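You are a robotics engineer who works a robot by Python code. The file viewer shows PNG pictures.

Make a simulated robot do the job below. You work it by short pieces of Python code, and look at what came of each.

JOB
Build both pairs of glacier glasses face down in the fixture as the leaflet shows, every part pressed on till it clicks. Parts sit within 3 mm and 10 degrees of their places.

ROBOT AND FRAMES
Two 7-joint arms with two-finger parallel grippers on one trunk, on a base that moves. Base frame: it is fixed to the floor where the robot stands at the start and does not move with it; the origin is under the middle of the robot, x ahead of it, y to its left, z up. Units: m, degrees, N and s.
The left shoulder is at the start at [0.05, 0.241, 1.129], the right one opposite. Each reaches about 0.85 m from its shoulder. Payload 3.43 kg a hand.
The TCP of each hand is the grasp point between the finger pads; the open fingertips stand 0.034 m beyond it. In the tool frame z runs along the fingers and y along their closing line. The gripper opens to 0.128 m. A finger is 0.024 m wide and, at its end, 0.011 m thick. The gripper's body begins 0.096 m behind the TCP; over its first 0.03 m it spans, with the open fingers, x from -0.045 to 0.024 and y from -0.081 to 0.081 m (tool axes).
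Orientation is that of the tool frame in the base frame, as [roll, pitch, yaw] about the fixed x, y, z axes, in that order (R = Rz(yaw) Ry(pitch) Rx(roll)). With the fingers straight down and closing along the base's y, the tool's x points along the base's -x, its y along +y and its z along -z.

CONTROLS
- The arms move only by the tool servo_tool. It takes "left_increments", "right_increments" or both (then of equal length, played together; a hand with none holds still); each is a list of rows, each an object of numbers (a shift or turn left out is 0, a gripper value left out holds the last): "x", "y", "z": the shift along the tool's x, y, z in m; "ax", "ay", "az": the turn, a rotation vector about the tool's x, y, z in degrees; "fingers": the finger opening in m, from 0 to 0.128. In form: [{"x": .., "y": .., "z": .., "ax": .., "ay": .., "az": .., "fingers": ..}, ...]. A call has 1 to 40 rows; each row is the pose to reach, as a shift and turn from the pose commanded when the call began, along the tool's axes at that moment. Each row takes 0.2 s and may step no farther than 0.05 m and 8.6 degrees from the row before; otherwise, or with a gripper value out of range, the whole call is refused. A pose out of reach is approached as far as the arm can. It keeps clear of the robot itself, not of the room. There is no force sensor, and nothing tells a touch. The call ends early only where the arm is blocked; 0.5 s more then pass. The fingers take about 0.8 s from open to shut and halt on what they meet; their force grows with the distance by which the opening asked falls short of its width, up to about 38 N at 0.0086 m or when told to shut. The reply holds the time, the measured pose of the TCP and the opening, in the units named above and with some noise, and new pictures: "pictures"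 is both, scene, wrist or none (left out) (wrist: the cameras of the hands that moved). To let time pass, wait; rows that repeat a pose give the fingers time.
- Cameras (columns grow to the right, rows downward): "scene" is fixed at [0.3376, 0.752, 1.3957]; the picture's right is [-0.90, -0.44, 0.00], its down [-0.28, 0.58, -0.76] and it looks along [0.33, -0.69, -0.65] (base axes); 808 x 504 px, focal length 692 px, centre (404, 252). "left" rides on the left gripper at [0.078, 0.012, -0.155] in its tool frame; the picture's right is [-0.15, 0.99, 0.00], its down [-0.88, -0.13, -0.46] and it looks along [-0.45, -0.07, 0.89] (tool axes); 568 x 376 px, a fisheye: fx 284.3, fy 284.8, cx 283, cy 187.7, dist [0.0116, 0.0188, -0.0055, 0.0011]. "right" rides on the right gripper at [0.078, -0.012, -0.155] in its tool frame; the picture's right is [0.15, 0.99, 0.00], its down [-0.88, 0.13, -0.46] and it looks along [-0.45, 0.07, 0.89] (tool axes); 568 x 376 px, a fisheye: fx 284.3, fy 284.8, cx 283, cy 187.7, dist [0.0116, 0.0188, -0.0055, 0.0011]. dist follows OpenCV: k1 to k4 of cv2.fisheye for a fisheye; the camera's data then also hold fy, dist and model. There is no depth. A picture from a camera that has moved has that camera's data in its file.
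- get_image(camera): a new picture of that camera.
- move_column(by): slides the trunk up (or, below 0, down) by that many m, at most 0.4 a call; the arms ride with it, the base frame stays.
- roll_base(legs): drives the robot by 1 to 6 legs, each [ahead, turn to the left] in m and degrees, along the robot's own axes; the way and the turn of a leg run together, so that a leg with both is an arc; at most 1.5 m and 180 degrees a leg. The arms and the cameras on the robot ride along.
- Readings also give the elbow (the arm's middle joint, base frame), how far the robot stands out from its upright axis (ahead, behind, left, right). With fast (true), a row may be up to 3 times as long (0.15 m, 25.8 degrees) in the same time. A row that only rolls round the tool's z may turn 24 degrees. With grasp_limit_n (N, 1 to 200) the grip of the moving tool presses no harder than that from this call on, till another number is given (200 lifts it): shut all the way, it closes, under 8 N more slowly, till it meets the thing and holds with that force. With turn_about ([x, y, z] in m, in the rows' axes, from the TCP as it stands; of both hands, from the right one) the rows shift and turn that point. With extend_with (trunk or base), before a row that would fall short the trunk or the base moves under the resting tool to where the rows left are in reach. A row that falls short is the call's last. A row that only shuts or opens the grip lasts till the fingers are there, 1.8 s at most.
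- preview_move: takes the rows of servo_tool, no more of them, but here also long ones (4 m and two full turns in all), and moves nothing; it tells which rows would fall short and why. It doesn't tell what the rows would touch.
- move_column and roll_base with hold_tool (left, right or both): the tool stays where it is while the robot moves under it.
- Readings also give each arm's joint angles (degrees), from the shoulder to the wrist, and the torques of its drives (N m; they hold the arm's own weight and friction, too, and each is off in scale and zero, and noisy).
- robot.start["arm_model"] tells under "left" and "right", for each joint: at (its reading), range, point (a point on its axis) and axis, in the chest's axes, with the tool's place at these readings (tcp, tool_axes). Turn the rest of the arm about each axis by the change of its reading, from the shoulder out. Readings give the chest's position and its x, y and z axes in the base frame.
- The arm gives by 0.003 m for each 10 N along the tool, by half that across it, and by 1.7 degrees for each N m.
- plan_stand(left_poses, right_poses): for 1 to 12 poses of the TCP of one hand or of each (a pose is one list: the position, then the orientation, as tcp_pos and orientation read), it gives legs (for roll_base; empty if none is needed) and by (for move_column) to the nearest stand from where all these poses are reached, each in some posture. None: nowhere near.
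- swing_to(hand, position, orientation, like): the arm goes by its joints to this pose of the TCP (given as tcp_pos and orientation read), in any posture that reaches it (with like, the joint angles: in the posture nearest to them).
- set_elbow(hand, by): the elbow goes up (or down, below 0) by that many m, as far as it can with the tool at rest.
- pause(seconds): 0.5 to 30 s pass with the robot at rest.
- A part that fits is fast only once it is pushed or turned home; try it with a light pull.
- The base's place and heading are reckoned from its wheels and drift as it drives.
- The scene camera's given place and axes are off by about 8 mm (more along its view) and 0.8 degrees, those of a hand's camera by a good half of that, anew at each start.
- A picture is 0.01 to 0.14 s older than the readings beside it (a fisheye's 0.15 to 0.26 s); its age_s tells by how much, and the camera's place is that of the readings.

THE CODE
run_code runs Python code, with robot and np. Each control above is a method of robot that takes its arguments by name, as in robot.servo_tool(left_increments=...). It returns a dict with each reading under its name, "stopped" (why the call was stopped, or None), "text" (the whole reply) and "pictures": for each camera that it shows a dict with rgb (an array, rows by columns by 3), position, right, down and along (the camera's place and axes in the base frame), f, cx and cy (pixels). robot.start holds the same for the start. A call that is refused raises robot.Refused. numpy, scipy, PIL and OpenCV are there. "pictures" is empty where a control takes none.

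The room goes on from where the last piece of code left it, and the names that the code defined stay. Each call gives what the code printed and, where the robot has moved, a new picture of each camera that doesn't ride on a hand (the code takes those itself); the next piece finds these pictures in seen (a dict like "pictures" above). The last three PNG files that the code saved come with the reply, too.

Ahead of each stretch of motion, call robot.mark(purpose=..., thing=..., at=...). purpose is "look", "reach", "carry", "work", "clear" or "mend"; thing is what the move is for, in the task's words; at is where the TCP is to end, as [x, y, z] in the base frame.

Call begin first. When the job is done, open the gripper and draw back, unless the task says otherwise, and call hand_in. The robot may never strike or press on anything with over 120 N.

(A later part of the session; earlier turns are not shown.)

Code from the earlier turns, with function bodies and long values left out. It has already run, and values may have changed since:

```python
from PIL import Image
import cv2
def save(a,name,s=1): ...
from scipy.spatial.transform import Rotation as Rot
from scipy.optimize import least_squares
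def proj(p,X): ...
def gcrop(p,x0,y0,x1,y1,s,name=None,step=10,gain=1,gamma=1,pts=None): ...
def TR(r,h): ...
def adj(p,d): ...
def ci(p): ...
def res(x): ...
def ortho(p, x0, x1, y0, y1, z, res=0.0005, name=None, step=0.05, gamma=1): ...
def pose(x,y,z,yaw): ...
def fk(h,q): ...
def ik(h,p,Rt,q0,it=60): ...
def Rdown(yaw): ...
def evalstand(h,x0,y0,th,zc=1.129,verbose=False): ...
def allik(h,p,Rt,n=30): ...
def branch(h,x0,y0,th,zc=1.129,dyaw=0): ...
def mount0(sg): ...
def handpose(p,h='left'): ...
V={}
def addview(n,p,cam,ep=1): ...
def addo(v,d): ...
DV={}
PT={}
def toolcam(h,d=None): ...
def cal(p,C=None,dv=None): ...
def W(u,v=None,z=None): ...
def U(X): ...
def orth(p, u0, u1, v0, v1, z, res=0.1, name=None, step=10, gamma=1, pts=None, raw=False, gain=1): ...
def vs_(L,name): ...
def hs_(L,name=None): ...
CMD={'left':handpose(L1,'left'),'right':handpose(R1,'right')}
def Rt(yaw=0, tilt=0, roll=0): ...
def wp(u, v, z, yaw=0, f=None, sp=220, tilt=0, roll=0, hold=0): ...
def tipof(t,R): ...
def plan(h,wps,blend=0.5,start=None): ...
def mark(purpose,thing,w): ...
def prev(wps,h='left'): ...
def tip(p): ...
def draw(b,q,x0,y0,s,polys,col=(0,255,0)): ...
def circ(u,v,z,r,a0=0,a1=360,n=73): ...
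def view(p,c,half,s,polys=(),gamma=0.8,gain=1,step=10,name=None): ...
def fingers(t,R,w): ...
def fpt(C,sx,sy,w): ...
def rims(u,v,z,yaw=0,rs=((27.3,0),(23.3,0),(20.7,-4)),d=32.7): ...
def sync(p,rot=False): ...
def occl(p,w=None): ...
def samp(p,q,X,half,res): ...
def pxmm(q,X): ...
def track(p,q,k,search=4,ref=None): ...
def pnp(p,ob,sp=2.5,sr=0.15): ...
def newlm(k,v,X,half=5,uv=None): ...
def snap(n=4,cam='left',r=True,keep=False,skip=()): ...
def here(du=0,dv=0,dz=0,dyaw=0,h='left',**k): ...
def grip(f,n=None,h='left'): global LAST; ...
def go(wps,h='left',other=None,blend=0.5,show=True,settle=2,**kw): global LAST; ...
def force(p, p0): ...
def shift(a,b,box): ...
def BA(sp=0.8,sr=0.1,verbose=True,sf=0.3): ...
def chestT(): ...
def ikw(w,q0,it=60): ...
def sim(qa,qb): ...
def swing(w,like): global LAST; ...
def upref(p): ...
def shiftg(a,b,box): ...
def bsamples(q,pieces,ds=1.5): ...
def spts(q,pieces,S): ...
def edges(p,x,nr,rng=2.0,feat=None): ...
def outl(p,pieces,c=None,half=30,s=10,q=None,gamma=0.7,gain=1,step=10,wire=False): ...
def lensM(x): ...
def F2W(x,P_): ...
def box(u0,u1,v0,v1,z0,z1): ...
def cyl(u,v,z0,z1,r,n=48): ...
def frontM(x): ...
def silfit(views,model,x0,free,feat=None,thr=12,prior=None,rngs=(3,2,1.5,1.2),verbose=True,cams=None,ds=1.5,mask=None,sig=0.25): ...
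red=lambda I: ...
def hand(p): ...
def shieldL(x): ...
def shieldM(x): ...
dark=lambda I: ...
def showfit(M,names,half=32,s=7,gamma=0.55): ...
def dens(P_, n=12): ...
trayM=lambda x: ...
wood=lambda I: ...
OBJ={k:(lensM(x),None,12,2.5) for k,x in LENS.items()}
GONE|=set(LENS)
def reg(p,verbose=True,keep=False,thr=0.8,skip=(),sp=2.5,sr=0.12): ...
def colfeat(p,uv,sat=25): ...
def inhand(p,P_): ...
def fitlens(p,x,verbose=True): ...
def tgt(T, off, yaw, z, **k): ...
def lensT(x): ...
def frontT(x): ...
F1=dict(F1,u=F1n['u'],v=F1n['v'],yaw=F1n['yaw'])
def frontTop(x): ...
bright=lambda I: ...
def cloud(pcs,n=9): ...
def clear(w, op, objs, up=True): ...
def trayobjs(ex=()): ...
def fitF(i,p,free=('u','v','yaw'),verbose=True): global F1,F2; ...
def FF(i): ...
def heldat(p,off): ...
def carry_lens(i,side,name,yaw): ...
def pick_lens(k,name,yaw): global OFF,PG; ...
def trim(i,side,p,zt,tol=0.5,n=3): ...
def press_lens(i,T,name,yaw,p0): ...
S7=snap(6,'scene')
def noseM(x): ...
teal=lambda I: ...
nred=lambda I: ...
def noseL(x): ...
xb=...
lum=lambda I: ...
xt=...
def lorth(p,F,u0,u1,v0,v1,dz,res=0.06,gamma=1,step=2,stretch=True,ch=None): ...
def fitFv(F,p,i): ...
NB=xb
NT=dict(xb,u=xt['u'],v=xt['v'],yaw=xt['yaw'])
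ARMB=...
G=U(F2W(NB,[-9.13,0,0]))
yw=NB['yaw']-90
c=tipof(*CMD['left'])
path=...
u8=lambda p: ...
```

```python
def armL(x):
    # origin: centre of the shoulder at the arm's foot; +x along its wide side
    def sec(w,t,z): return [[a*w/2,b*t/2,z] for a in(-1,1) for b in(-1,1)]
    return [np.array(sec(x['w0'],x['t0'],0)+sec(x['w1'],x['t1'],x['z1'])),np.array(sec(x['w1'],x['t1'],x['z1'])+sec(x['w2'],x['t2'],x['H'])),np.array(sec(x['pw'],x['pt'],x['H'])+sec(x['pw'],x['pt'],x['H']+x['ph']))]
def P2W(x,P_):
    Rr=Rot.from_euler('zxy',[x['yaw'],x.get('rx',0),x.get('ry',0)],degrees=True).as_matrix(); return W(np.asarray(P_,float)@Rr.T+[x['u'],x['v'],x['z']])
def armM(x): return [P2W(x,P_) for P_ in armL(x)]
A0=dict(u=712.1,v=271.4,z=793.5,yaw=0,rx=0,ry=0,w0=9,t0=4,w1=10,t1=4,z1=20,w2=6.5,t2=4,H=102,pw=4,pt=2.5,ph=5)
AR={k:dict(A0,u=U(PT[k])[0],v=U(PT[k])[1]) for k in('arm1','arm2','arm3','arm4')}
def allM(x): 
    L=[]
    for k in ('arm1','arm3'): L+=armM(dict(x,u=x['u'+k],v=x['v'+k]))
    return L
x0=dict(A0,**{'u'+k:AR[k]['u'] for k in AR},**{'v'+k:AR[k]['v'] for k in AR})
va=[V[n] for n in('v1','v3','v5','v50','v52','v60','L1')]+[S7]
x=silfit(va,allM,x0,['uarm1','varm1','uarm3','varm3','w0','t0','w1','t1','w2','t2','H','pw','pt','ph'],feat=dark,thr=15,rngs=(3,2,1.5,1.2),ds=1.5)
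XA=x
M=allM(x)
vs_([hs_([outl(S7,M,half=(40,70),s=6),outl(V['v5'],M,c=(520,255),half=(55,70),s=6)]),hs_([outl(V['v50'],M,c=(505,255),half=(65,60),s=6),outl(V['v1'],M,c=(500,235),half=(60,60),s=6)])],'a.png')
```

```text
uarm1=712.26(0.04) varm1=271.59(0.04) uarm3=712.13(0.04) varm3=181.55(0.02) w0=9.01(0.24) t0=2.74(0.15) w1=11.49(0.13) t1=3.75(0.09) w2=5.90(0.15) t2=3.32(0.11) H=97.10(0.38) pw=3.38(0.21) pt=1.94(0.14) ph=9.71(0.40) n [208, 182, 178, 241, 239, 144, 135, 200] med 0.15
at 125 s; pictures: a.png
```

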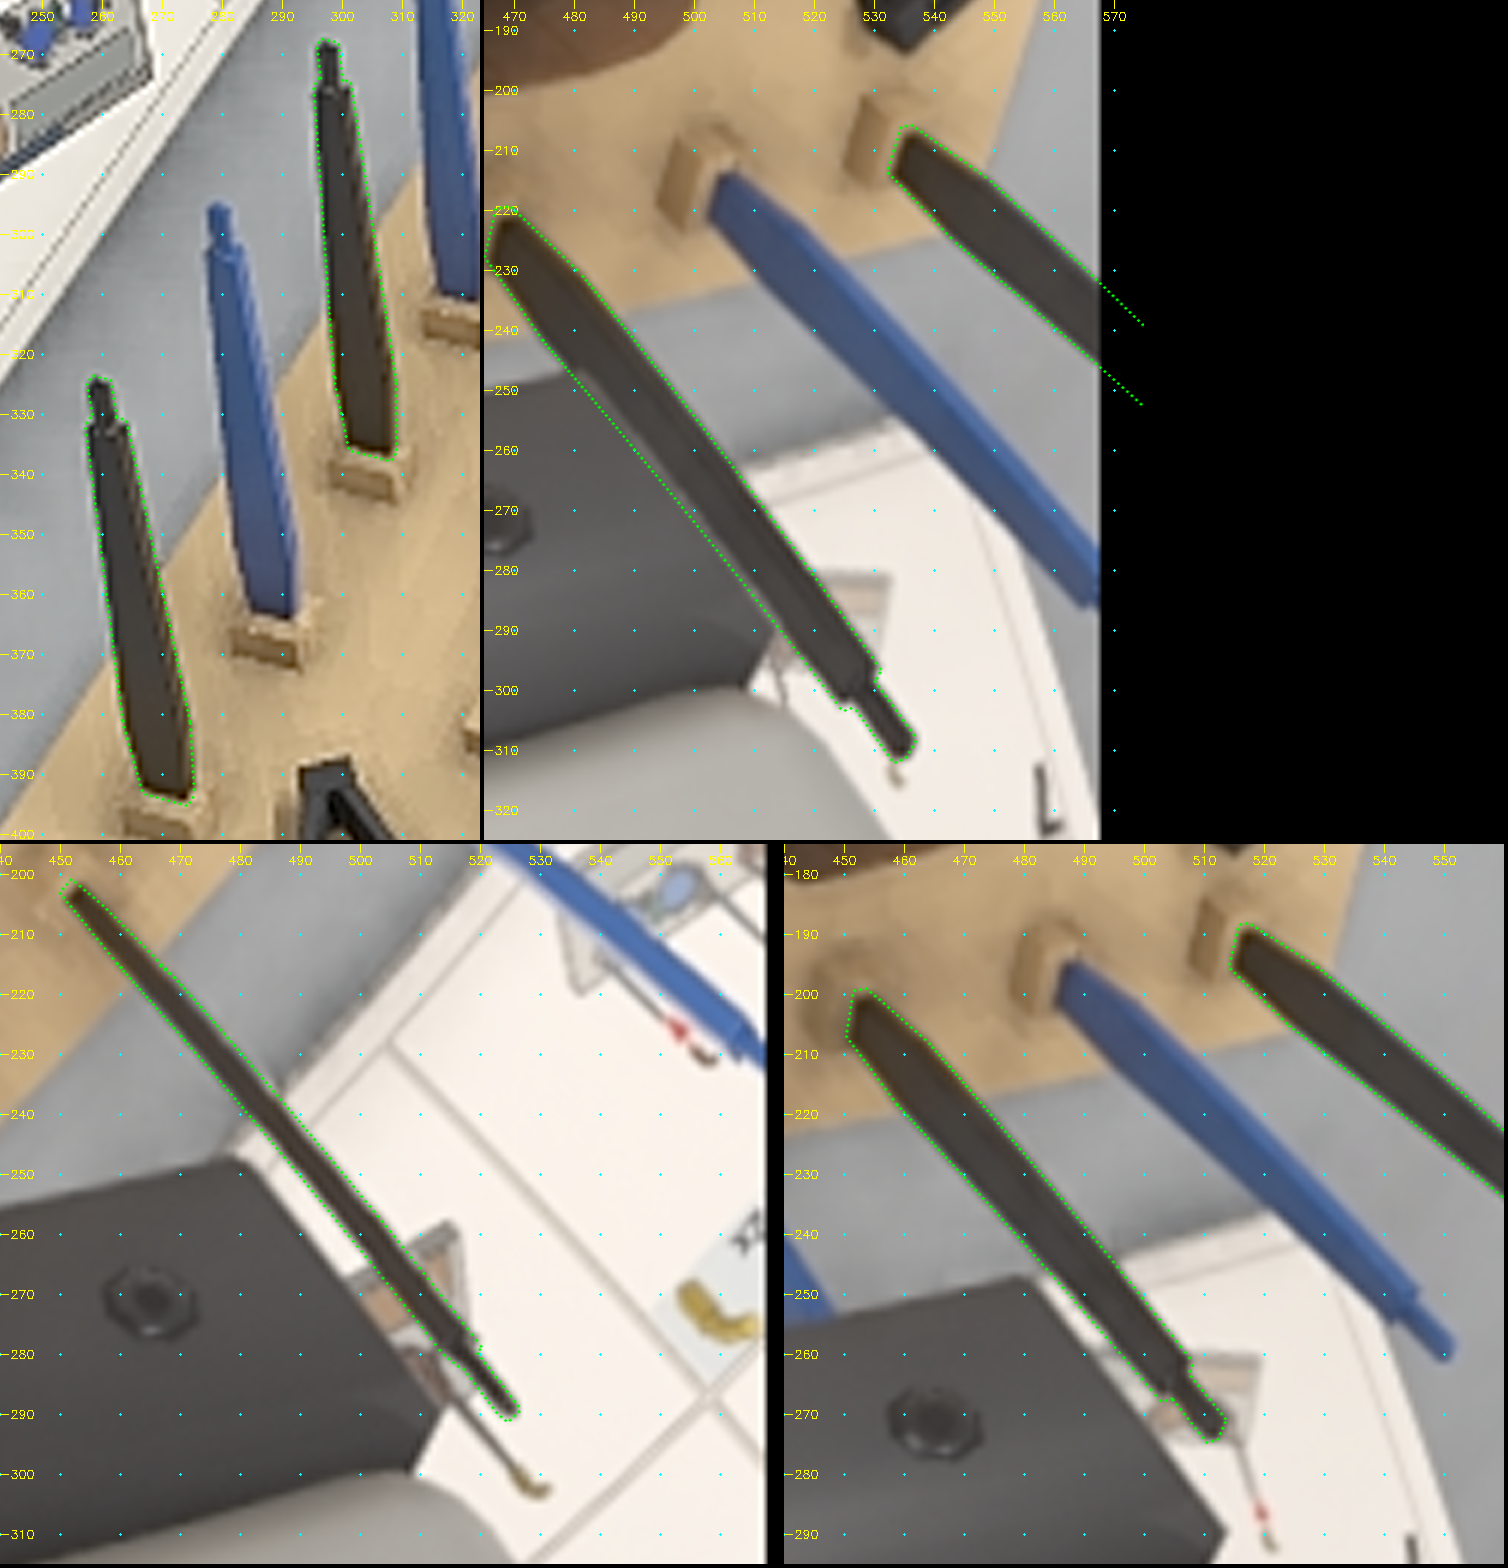

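```python
A0.update({k:XA[k] for k in('w0','w1','w2','H','pw','pt','ph')},t0=3.4,t1=3.5,t2=3.4)
AR={'arm%d'%(i+1):dict(A0,u=712.2,v=271.55-45*i) for i in range(4)}
def armobjs(ex=()):
    o={k:armM(x) for k,x in AR.items() if k not in ex}
    o.update({'h%d'%i:[W(box(705,719.5,271.55-45*i-4.2,271.55-45*i+4.2,785.5,794))] for i in range(4)}); return o
def pathclear(wps,op,objs,n=8,start=None):
    best={}
    for a,b in zip(wps[:-1],wps[1:]):
        rv=Rot.from_matrix(a['R'].T@b['R']).as_rotvec()
        for s in np.linspace(0,1,n):
            w=dict(t=a['t']*(1-s)+b['t']*s,R=a['R']@Rot.from_rotvec(rv*s).as_matrix())
            for k,d in clear(w,op,objs).items(): best[k]=min(best.get(k,99),d)
    return best
G2=U(F2W(NB,[-9.13,-1.5,0]))
for G_ in(G,G2):
    path=[wp(600,120,860,-125,f=34),wp(632,266,845,yw),wp(G_[0],G_[1],822,yw,sp=150),wp(G_[0],G_[1],788.5,yw,sp=70)]
    print(pathclear(path,34,{**trayobjs(),**armobjs()},n=20))
```

```text
{'arm1': 9.9, 'arm2': 9.6, 'h0': 7.1}
{'arm2': 9.6, 'arm1': 11.4, 'h0': 8.6}
at 125 s; pictures: none, as the robot has not moved
```

```python
OBJ['nb']=(noseM(NB),dark,15,2.0); OBJ['nt']=(noseM(NT),lum,12,2.0)
print({k:v[2:] for k,v in OBJ.items()})
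G=U(F2W(NB,[-9.13,-0.5,0])); yw=NB['yaw']-90
mark("reach","black nose piece",wp(G[0],G[1],788.5,yw))
c=tipof(*CMD['left'])
go([wp(c[0],c[1],828,c[3],sp=110),wp(600,120,860,-125,f=34),wp(632,266,845,yw,sp=200),wp(G[0],G[1],822,yw,sp=110),wp(G[0],G[1],802,yw,sp=60)],settle=2)
p=snap(4); save(u8(p),'a.png',2)
x=silfit([p],noseM,NB,['u','v','yaw'],feat=dark,thr=15,rngs=(2,1.5,1.2),ds=1)
print(inhand(p,F2W(NB,[-9.13,0,0])))
```

```text
{'k1': (10, 2), 'k2': (10, 2), 'b1': (10, 2), 'b2': (10, 2), 'tray': (12, 6), 'nb': (15, 2.0), 'nt': (12, 2.0)}
t 130.7 rows 27 cmd [ 679.6  268.4  802.  -143.8] read [ 676.1  270.1  805.5 -143.4] w 0.0342 q [63, 99, -79, 71, 99, -76, -146] chest 1.1295
v71 lm 0 edge 153 med 0.17 tip [ 677.8   268.85  800.39 -143.61    0.29   -0.04] minus cmd [-1.84  0.4  -1.61  0.18]
u=685.20(0.09) v=261.57(0.08) yaw=-53.42(0.33) n [119] med 0.17
[ 1.8153  1.4047 14.8857]
at 131 s; pictures: scene, a.png
```

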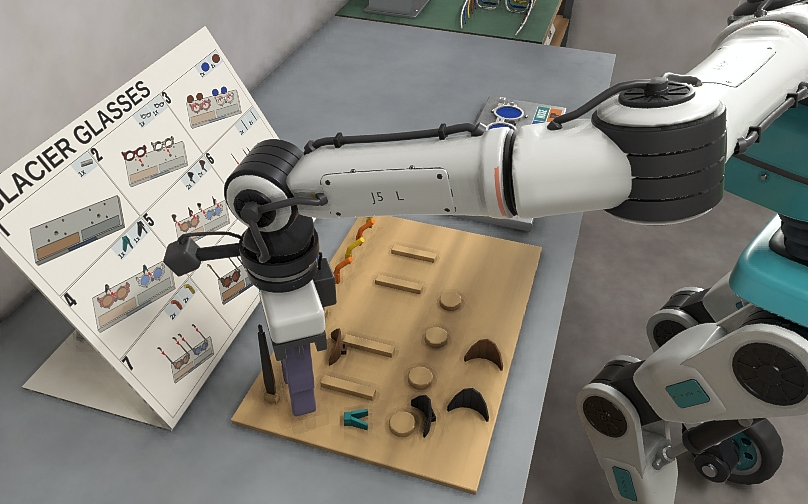

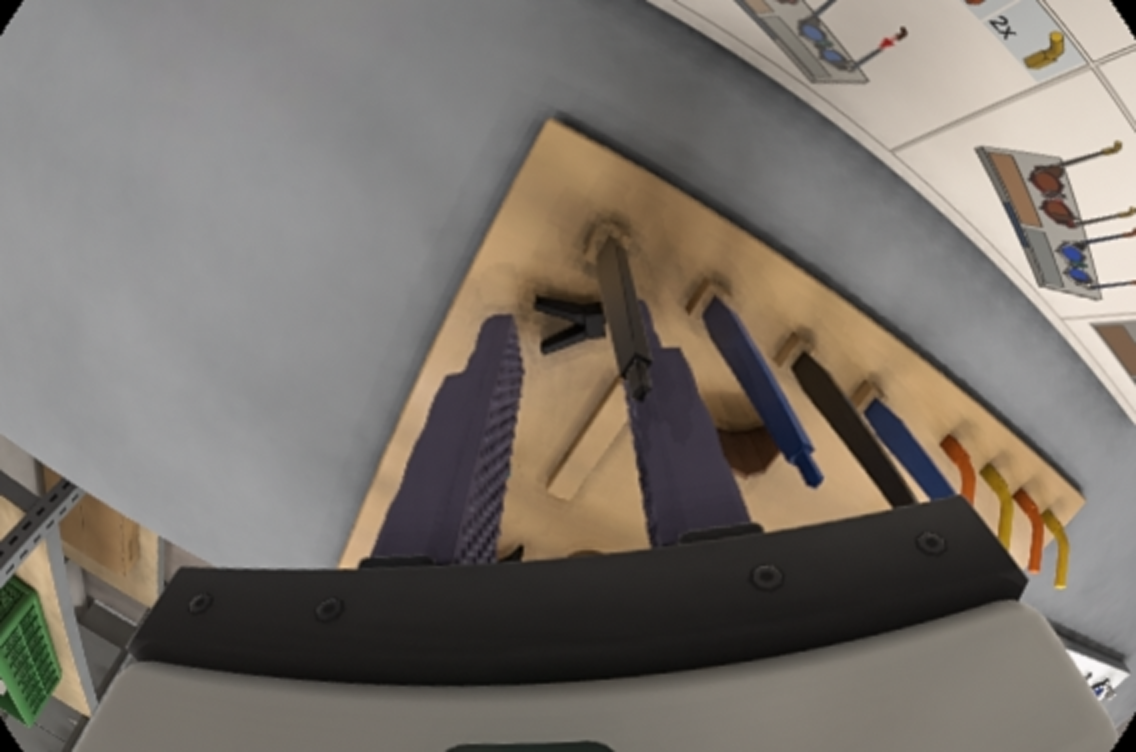

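```python
for k in AR: OBJ[k]=(armM(AR[k]),dark if k in('arm1','arm3') else nred,15,4.0)
reg(p); sync(p)
go([wp(G[0],G[1],788.4,yw,sp=25)],blend=0.2,settle=2)
p=snap(3); print(inhand(p,F2W(NB,[-9.13,0,0])))
z=tip(p)[2]
if 787.0<z<790:
    r=grip(0,30); OBJ.pop('nb'); PG=snap(4)
    x=silfit([PG],noseM,NB,['u','v','yaw'],feat=dark,thr=15,rngs=(2,1.5,1.2),ds=1); print(inhand(PG,F2W(x,[0,0,0])))
    hs_([outl(p,noseM(NB),half=40,s=8,gamma=0.5),outl(PG,noseM(x),half=40,s=8,gamma=0.5)],'a.png')
```

```text
v71 lm 0 edge 303 med 0.23 tip [ 678.45  268.9   801.58 -143.46    0.38   -0.07] minus cmd [-1.18  0.46 -0.42  0.33]
t 132.0 rows 6 cmd [ 679.6  268.4  788.4 -143.8] read [ 678.   268.7  790.2 -143.4] w 0.0342 q [62, 98, -81, 70, 100, -74, -146] chest 1.1295
v72 lm 1 edge 274 med 0.20 tip [ 679.68  267.84  786.06 -143.44    0.3    -0.15] minus cmd [ 0.05 -0.61 -2.34  0.34]
[ 0.8287 -0.5146  0.5542]
at 132 s; pictures: scene
```

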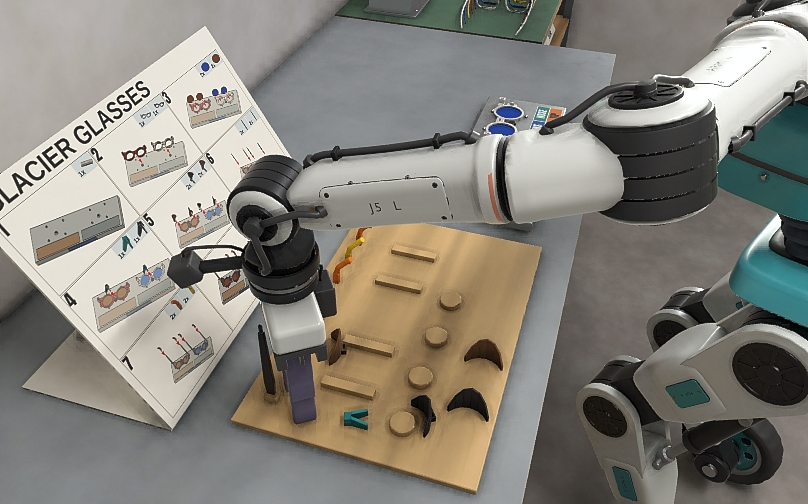

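```python
go([here(dz=2.2,sp=12,f=29)],blend=0.1,settle=1)
r=grip(0,30); OBJ.pop('nb'); PG=snap(4)
x=silfit([PG],noseM,NB,['u','v','yaw'],feat=dark,thr=15,rngs=(2,1.5,1.2),ds=1); print(inhand(PG,F2W(x,[0,0,0])))
hs_([outl(p,noseM(NB),half=40,s=8,gamma=0.5),outl(PG,noseM(x),half=40,s=8,gamma=0.5)],'a.png')
```

```text
t 132.7 rows 3 cmd [ 679.6  268.4  790.6 -143.8] read [ 679.1  269.   793.3 -143.4] w 0.0289 q [62, 98, -81, 70, 100, -74, -146] chest 1.1295
t 133.5 w 0.0249 
v73 lm 1 edge 242 med 0.28 tip [ 679.47  268.    790.38 -143.38    0.23    0.02] minus cmd [-0.17 -0.44 -0.22  0.4 ]
u=684.31(0.26) v=260.42(0.23) yaw=-54.00(0.54) n [41] med 0.13
[-0.6161  8.9705  4.8847]
at 134 s; pictures: scene, a.png
```

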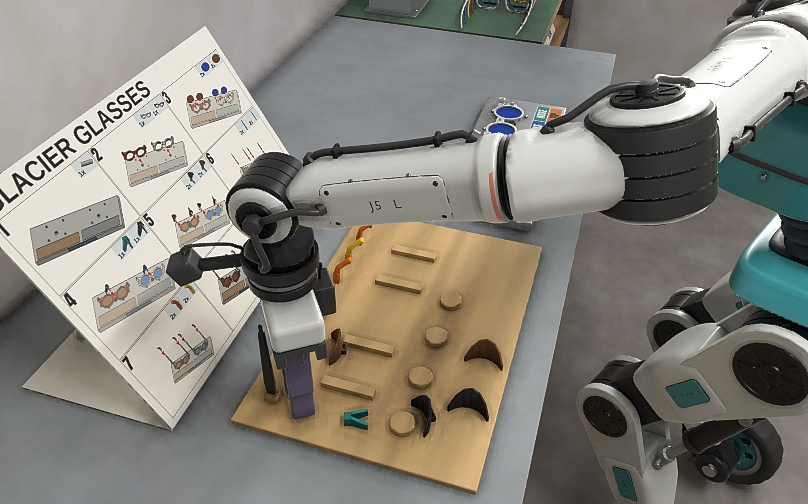

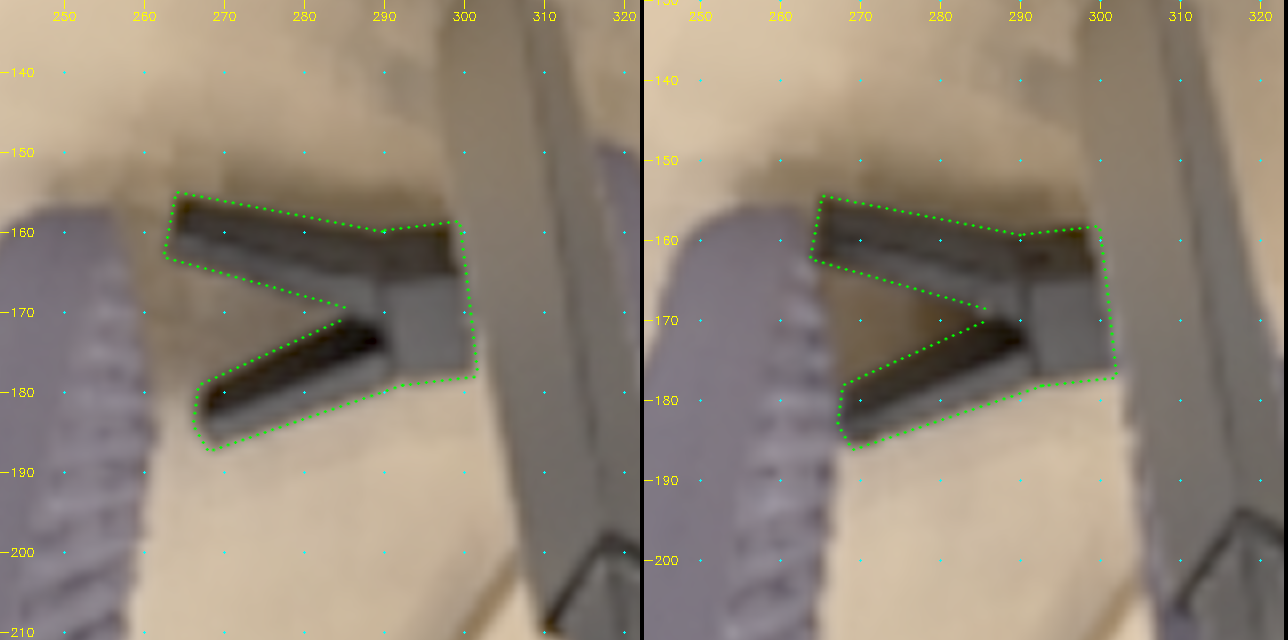

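```python
print(OBJ['tray'][0], )
def showreg(p,name=None,s=2):
    q=cal(p); b=cv2.resize(u8(p),None,fx=s,fy=s,interpolation=cv2.INTER_CUBIC)
    for k,(pcs,feat,th,ds) in OBJ.items():
        S=bsamples(q,pcs,ds)
        if not len(S): continue
        xy=spts(q,pcs,S); dd,g=edges(p,xy,S[:,4:],1.5,feat); ok=g>th
        if ok.any(): print(k,ok.sum(),'mean %.2f med|.| %.2f'%(np.mean(dd[ok]),np.median(np.abs(dd[ok]))),end='; ')
        for x,n,d in zip(xy[ok],S[ok,4:],dd[ok]):
            a=(x+0.5)*s-0.5; cv2.line(b,tuple(np.round(a*16).astype(int)),tuple(np.round((a+n*d*20)*16).astype(int)),(0,255,0),1,cv2.LINE_AA,4)
    if name: Image.fromarray(b).save(name)
    return b
showreg(PG,'a.png',3); print()
OBJ['nb']=(noseM(NB),dark,15,1.0); reg(PG); showreg(PG,'b.png',3); OBJ.pop('nb')
```

```text
[array([[ 0.4796, -0.021 ,  0.7854],
       [ 0.4796, -0.021 ,  0.7852],
       [ 0.4796, -0.021 ,  0.7851],
       ...,
       [ 0.69  ,  0.4148,  0.7806],
       [ 0.69  ,  0.4148,  0.7805],
       [ 0.69  ,  0.4148,  0.7804]], shape=(480, 3))]
b2 15 mean -0.29 med|.| 0.58; tray 103 mean 0.47 med|.| 0.51; arm1 8 mean -0.04 med|.| 0.26; arm2 59 mean 0.03 med|.| 0.21; arm3 45 mean -0.31 med|.| 0.25; arm4 29 mean -0.30 med|.| 0.22; 
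v73 lm 1 edge 248 med 0.20 tip [ 679.93  268.14  788.48 -143.47    0.27   -0.28] minus cmd [ 0.29 -0.3  -2.12  0.31]
b2 14 mean -0.31 med|.| 0.99; tray 102 mean 0.76 med|.| 1.22; arm1 8 mean 0.23 med|.| 0.27; arm2 55 mean 0.01 med|.| 0.12; arm3 45 mean -0.31 med|.| 0.22; arm4 29 mean -0.18 med|.| 0.18; nb 42 mean 0.14 med|.| 0.17;
at 134 s; pictures: a.png, b.png
```

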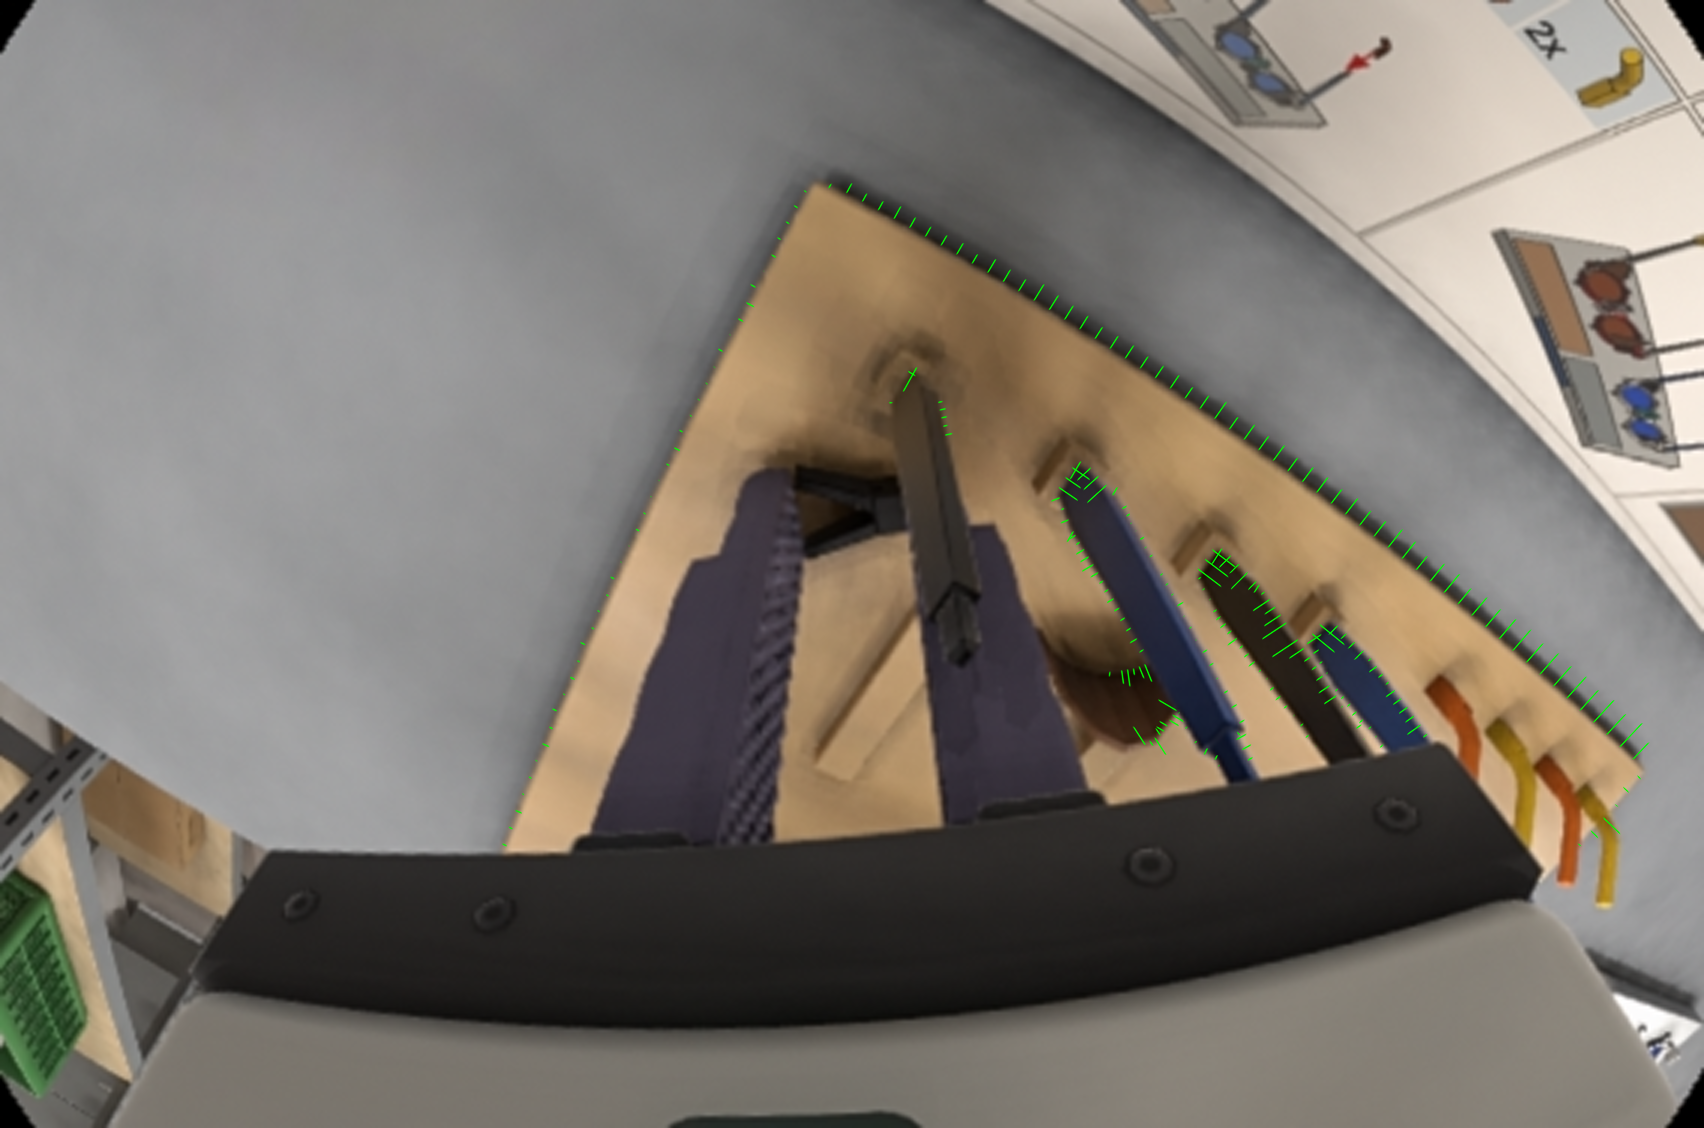

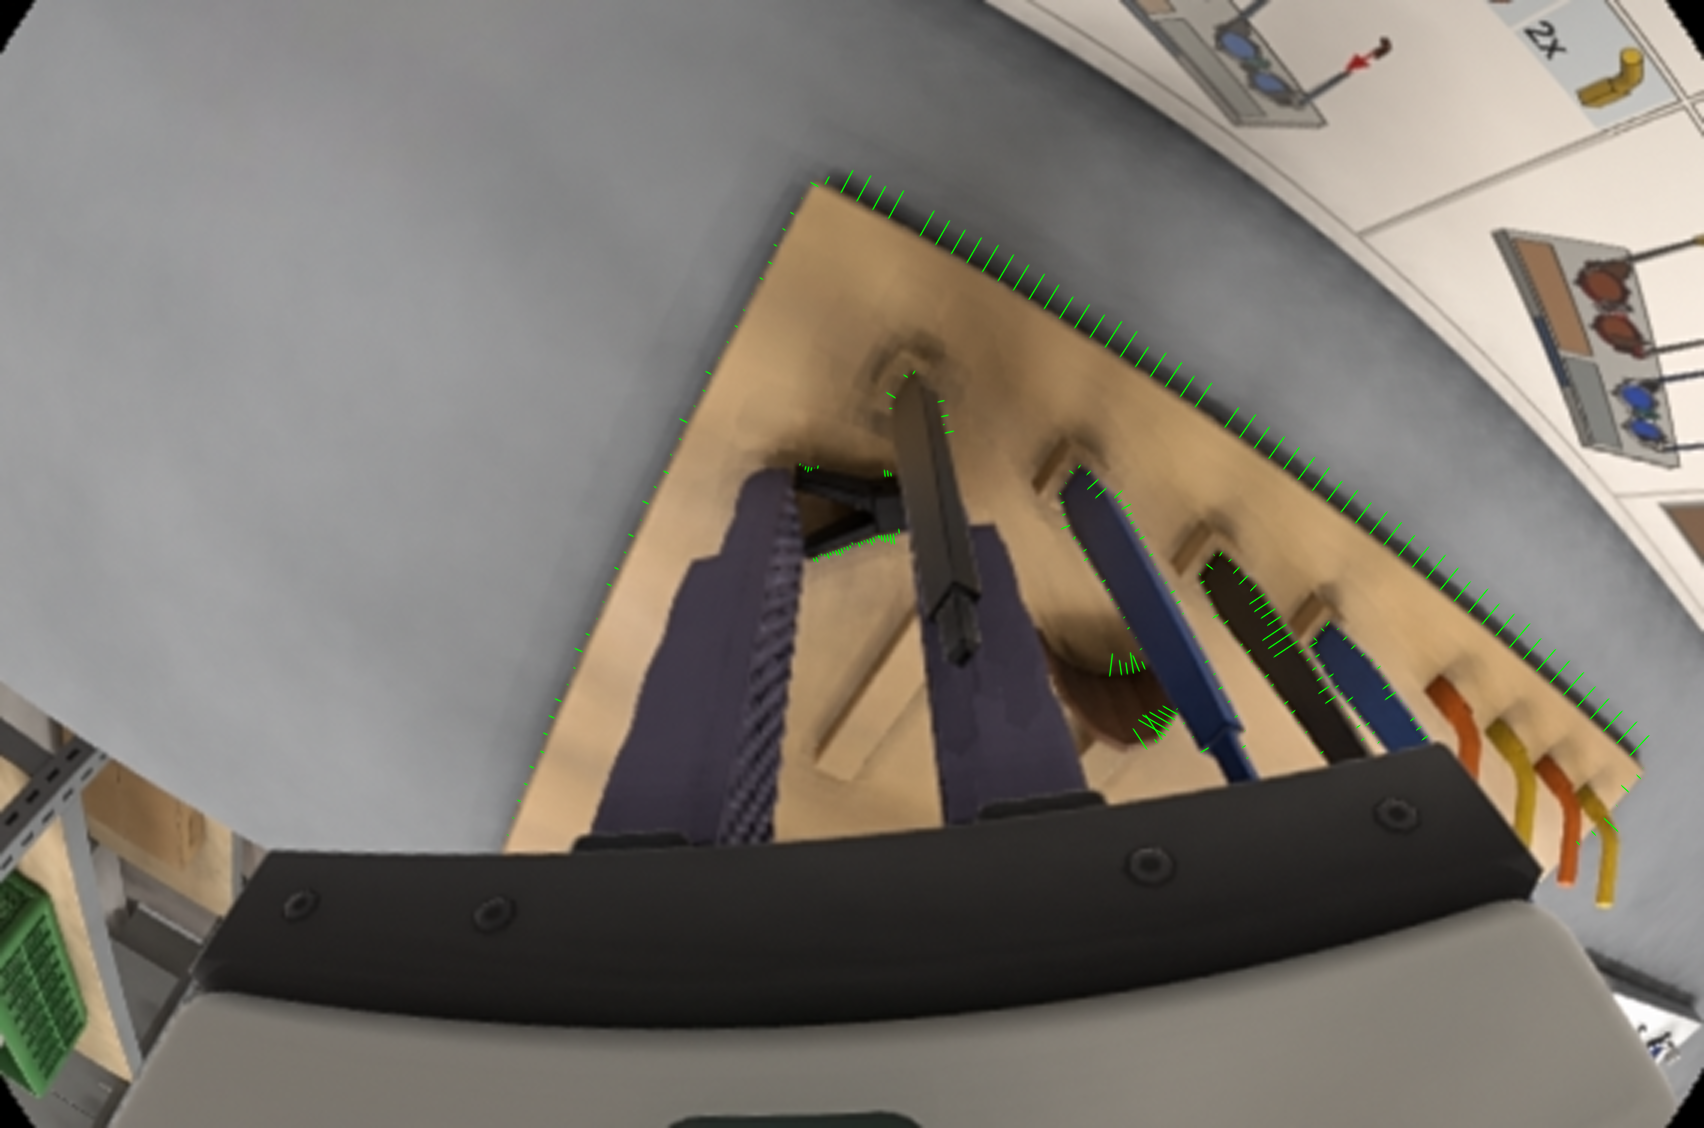

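```python
def trayT(x): return [F2W(x,box(-x['a'],x['a'],-x['b'],x['b'],0,0)[::2])]
def trayT(x):
    c=box(-x['a'],x['a'],-x['b'],x['b'],0,0)[::2][[0,1,3,2]]; P_=np.vstack([c[i]+(c[(i+1)%4]-c[i])*np.linspace(0,1,40,endpoint=False)[:,None] for i in range(4)]); return [F2W(x,P_)]
rch=lambda I:I[...,0]
TT=silfit([V[n] for n in('v1','v5','v21','v23','v31','v32','v42','v44','v50','v52','v60','v62')],trayT,dict(u=607,v=111.2,z=785.5,yaw=0,a=134.3,b=200),['u','v','yaw','a','b'],feat=rch,thr=12,rngs=(3,2,1.2),ds=4)
OBJ['tray']=(trayT(TT),rch,12,6)
for n in('v71','v72'):
    reg(V[n]); x=silfit([V[n]],noseM,NB,['u','v','yaw'],feat=dark,thr=15,rngs=(2,1.5,1.2),ds=1)
reg(PG); showreg(PG,'b.png',3); print()
x=silfit([PG],noseM,NB,['u','v','yaw'],feat=dark,thr=15,rngs=(2,1.5,1.2),ds=1); print(inhand(PG,F2W(x,[0,0,0])))
```

```text
u=607.07(0.02) v=111.27(0.03) yaw=-0.00(0.01) a=134.51(0.02) b=199.71(0.03) n [146, 119, 164, 142, 119, 119, 114, 119, 154, 149, 134, 125] med 0.13
v71 lm 1 edge 244 med 0.29 tip [ 678.26  268.78  803.03 -143.41    0.33    0.03] minus cmd [-1.37  0.33  1.03  0.38]
u=684.76(0.09) v=260.97(0.08) yaw=-53.25(0.34) n [121] med 0.21
v72 lm 1 edge 227 med 0.28 tip [ 679.53  267.79  786.51 -143.44    0.32   -0.07] minus cmd [-0.1  -0.65 -1.89  0.34]
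u=685.08(0.09) v=261.32(0.08) yaw=-53.43(0.31) n [116] med 0.16
v73 lm 1 edge 253 med 0.29 tip [ 679.59  268.06  790.35 -143.45    0.19   -0.01] minus cmd [-0.05 -0.38 -0.25  0.34]
b2 15 mean -0.31 med|.| 0.50; tray 102 mean 0.28 med|.| 0.38; arm1 8 mean 0.02 med|.| 0.33; arm2 59 mean 0.03 med|.| 0.19; arm3 45 mean -0.34 med|.| 0.28; arm4 30 mean -0.35 med|.| 0.28; 
u=684.47(0.27) v=260.49(0.23) yaw=-53.96(0.55) n [42] med 0.12
[-0.5713  8.9871  4.8557]
at 134 s; pictures: b.png
```

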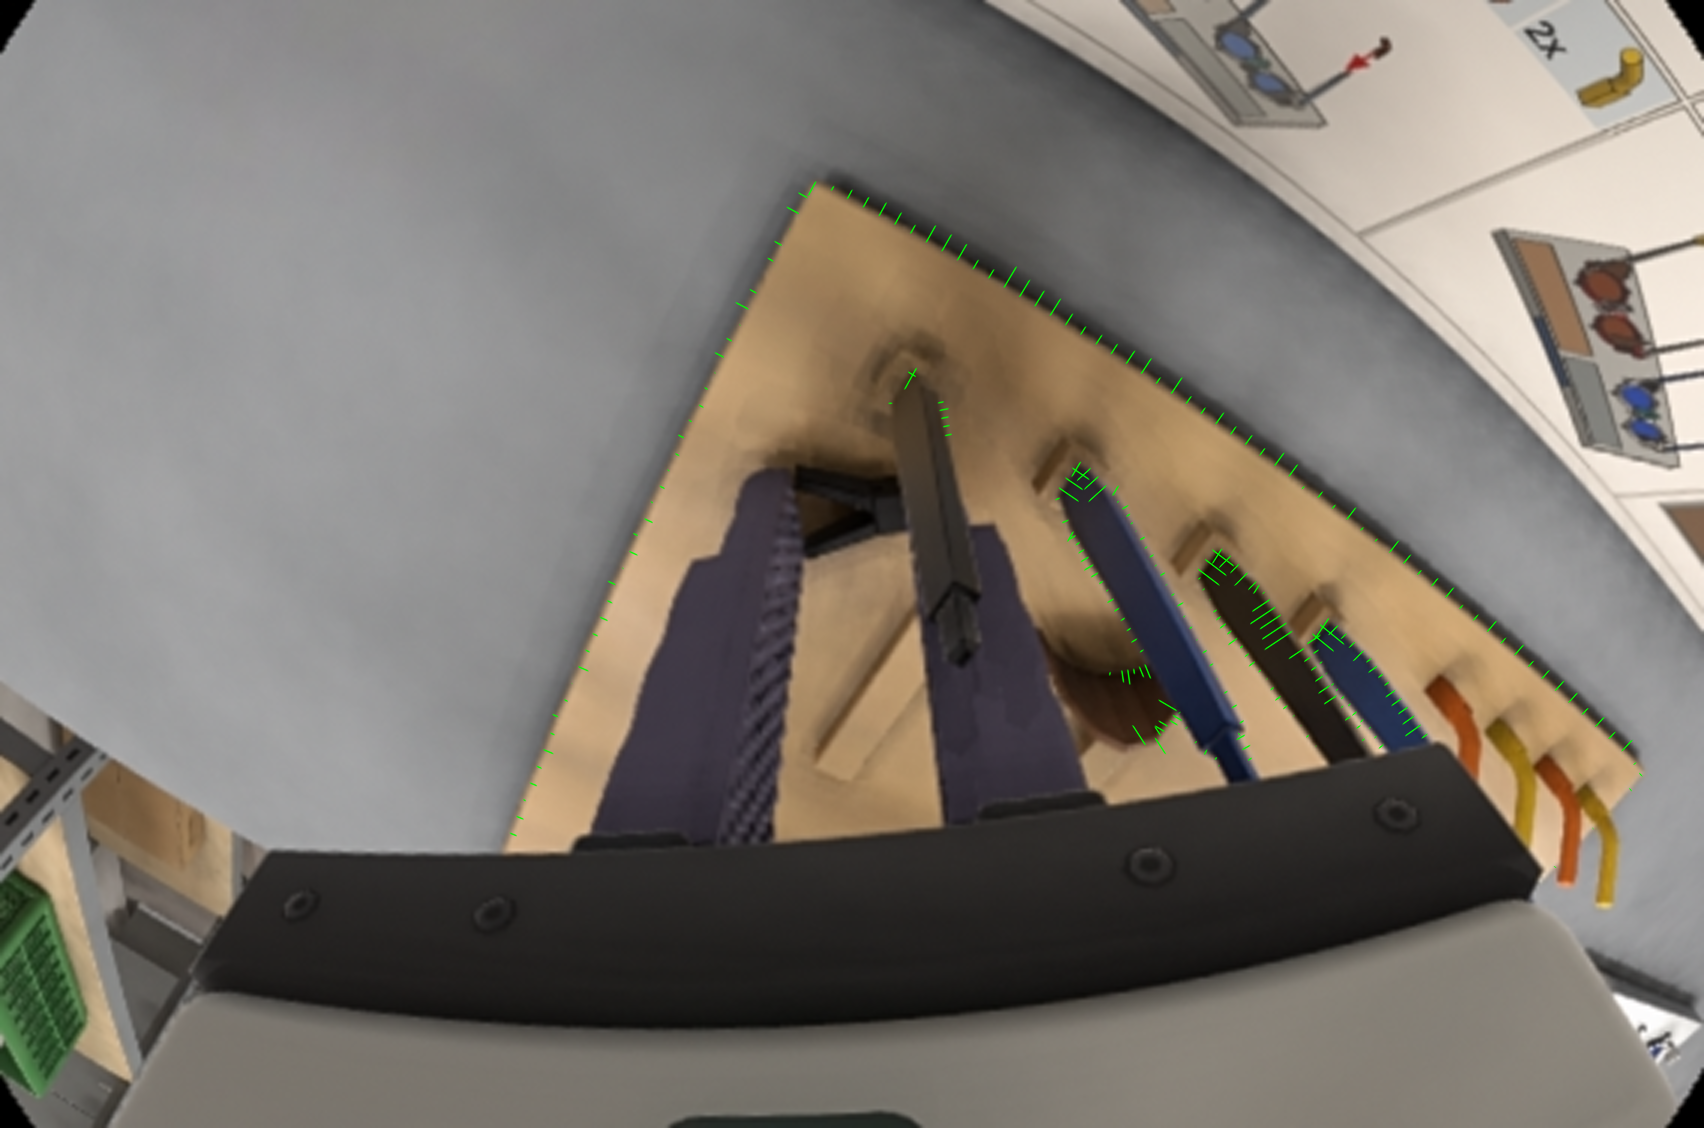

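```python
def flow(a,b,uv,half=7):
    ga=cv2.cvtColor(u8(a),cv2.COLOR_RGB2GRAY); gb=cv2.cvtColor(u8(b),cv2.COLOR_RGB2GRAY)
    o,st,er=cv2.calcOpticalFlowPyrLK(ga,gb,np.float32(uv).reshape(-1,1,2),None,winSize=(2*half+1,2*half+1),maxLevel=2,criteria=(3,50,0.001)); return o.reshape(-1,2)
def relreg(a,b,X,half=7):
    qa=cal(a); X=np.array(X); uv=proj(qa,X); o=flow(a,b,uv,half)
    f=lambda d:np.r_[((proj(cal(b,None,d),X)-o)/0.1).ravel(),d/np.array([3,3,3,.2,.2,.2])]
    s=least_squares(f,DV[b['name']],loss='soft_l1'); DV[b['name']]=s.x; print('res',(s.fun[:-6]*0.1).round(2),'sd',np.sqrt(np.diag(np.linalg.inv(s.jac.T@s.jac))).round(2)); print(tip(b).round(2))
a=V['v72']; OBJ['nb']=(noseM(NB),dark,15,1.0); reg(a); OBJ.pop('nb'); qa=cal(a)
X=[W(741.5,311,785.5),W(712.2,271.55,897),W(712.2,226.55,890.6),W(712.2,226.55,793),W(712.2,181.55,793),W(712.2,136.55,793),W(715,72.5,790),W(741.5,-88,785.5),W(606,240,790),W(606,229,790),PT['tip3'],W(712.2,271.55,793)]
relreg(a,PG,X)
x=silfit([PG],noseM,NB,['u','v','yaw'],feat=dark,thr=15,rngs=(2,1.5,1.2),ds=1); print(inhand(PG,F2W(x,[0,0,0])))
print(inhand(a,F2W(NB,[0,0,0])))
```

```text
v72 lm 1 edge 329 med 0.20 tip [ 679.74  267.84  786.11 -143.49    0.28   -0.16] minus cmd [ 0.11 -0.6  -2.29  0.29]
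res [ -0.01   0.05   3.3  -21.04  -0.25   2.9   -0.12   0.38   0.09   0.11   0.19   0.09   0.11  -0.08   0.1   -0.    -0.18   0.05   0.08  -0.52  -0.38  -0.07  -0.4   -0.3 ] sd [0.15 0.54 0.17 0.14 0.04 0.02]
[ 679.73  268.04  788.44 -143.51    0.79    0.02]
u=685.33(0.25) v=261.17(0.23) yaw=-53.58(0.50) n [43] med 0.14
[0.4569 8.8578 2.9347]
[0.7272 8.579  0.6275]
at 134 s; pictures: none, as the robot has not moved
```

```python
RB=np.array([W(1000,0,0),W(0,1000,0),W(0,0,1000)]).T-W(0,0,0)[:,None]
def heldR(H): return Rt(0).T@RB@Rot.from_euler('zxy',[H['dyaw'],H.get('rx',0),H.get('ry',0)],degrees=True).as_matrix()
def heldP(tR,H,P_):
    t,R=tR; return t+(np.array([H['x'],H['y'],34+H['z']])+np.asarray(P_,float)@heldR(H).T)@R.T*1e-3
def heldM(p,Lc,H): tR=hand(p); return [heldP(tR,H,P_) for P_ in Lc]
def heldpose(p,H,o=(0,0,0)):
    tR=hand(p); a=U(heldP(tR,H,o)); Rr=RB.T@tR[1]@heldR(H); e=Rot.from_matrix(Rr).as_euler('zxy',degrees=True); return np.r_[a,e]
def fitH(p,Lc,H,free=('x','y','dyaw'),feat=dark,thr=15,**k):
    tR=hand(p); return silfit([p],lambda h:[heldP(tR,h,P_) for P_ in Lc],H,list(free),feat=feat,thr=thr,**{**dict(rngs=(2,1.5,1.2),ds=1),**k})
def aim(H,T,yaw,o=(0,0,0),**k):
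    # waypoint that puts the held part's point o at T (u,v,z) with the part's yaw
    w=wp(0,0,0,yaw-H['dyaw'],**k); a=U(heldP((w['t'],w['R']),H,o)); return wp(T[0]-a[0],T[1]-a[1],T[2]-a[2],yaw-H['dyaw'],**k)
H=dict(x=0.5,y=9.0,z=3.0,dyaw=90.0); NL=noseL(NB)
H=fitH(PG,NL,H,prior=dict(y=0.3,dyaw=0.5)); print(H,heldpose(PG,H).round(2))
PEG=[8.8,0,6.3]
def seat(i,loc): F=FF(i); a=U(F2W(dict(F,z=796.3),loc)); return a,F['yaw']
T,ty=seat(1,PEG); print(T,ty,tipof(aim(H,T,ty)['t'],aim(H,T,ty)['R']))
sync(PG); c=tipof(*CMD['left'])
path=[here(dz=16,sp=70),wp(640,262,835,-140,sp=130),wp(605,130,850,-125),aim(H,T+[0,0,35],ty),aim(H,T+[0,0,10],ty,sp=55)]
print(pathclear([here()]+path[:3],25,{**trayobjs(('nt',)),**armobjs()},n=20))
mark("carry","black nose piece",aim(H,T,ty))
go(path,settle=2)
p=snap(4); fitF(1,p); H=fitH(p,NL,H,prior=dict(y=0.3,dyaw=0.5)); T,ty=seat(1,PEG); print('err',(heldpose(p,H)-np.r_[T,ty,0,0]).round(2))
pegM=lambda F:[F2W(dict(F,z=796.3),box(7.5,10.1,-2.8,2.8,6.3,11.3))]
hs_([outl(p,heldM(p,NL,H),half=45,s=8,gamma=0.5),outl(p,pegM(F1),half=45,s=8,gamma=0.5)],'a.png')
```

```text
x=0.34(0.11) y=8.98(0.21) dyaw=89.89(0.37) n [43] med 0.13
{'x': 0.34091348632777657, 'y': 8.97842286471854, 'z': 3.0, 'dyaw': 89.89351115316445} [685.31 261.   785.44 -53.62  -0.46   0.65]
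[ 597.0567 -219.5368  802.6   ] 0.035745736471549557 [ 588.0792 -219.9     805.6     -89.8578   -0.       -0.    ]
{'arm1': 10.3, 'arm2': 13.7, 'h0': 7.7}
t 137.8 rows 21 cmd [ 588.1 -219.9  815.6  -89.9] read [ 587.9 -219.9  820.4  -89.9] w 0.025 q [67, 52, -70, 116, 78, -97, -4] chest 1.1304
v74 lm 17 edge 13 med 0.08 tip [ 589.55 -220.78  818.26  -89.88    0.17    0.02] minus cmd [ 1.47 -0.88  2.66 -0.02]
u=588.83(0.06) v=-219.40(0.05) yaw=-0.15(0.08) n [201] med 0.25
x=0.35(0.12) y=8.88(0.19) dyaw=89.79(0.43) n [46] med 0.16
err [ 0.8  -0.99 12.65  0.06 -0.17  0.02]
at 138 s; pictures: scene, a.png
```

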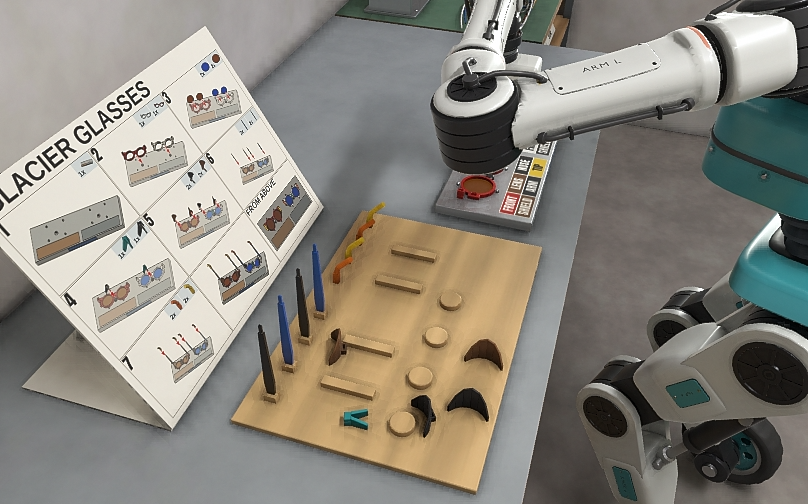

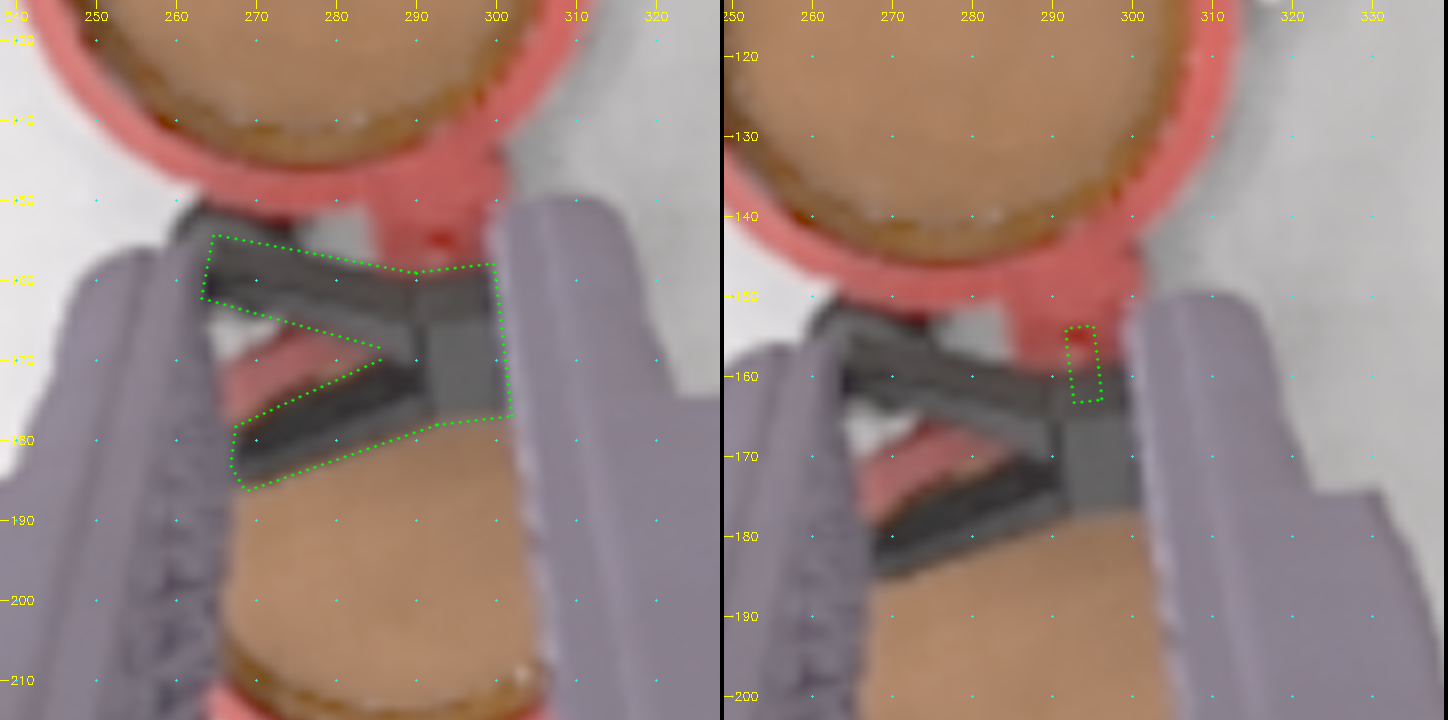

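```python
def err(p,i,loc,dyaw=0):
    T,ty=seat(i,loc); e=heldpose(p,H)-np.r_[T,ty+dyaw,0,0]; e[3]=(e[3]+180)%360-180; return e
e=err(p,1,PEG)
go([here(du=-e[0],dv=-e[1],dz=7.0-e[2],sp=15)],blend=0.2,settle=2)
p=snap(4); fitF(1,p); e=err(p,1,PEG); print('err',e.round(2))
hs_([outl(p,heldM(p,NL,H),half=45,s=8,gamma=0.5),outl(p,frontM(F1),half=(70,100),s=4,gamma=0.7)],'a.png')
```

```text
t 138.9 rows 5 cmd [ 587.3 -218.9  809.9  -89.9] read [ 585.5 -218.7  814.9  -89.9] w 0.025 q [66, 52, -70, 116, 78, -97, -4] chest 1.1304
v75 lm 17 edge 12 med 0.09 tip [ 588.17 -220.41  812.9   -89.9     0.18    0.01] minus cmd [ 0.88 -1.51  2.95 -0.04]
u=588.87(0.07) v=-219.41(0.05) yaw=-0.11(0.09) n [208] med 0.25
err [-0.62 -0.63  7.3  -0.   -0.18  0.01]
at 139 s; pictures: scene, a.png
```

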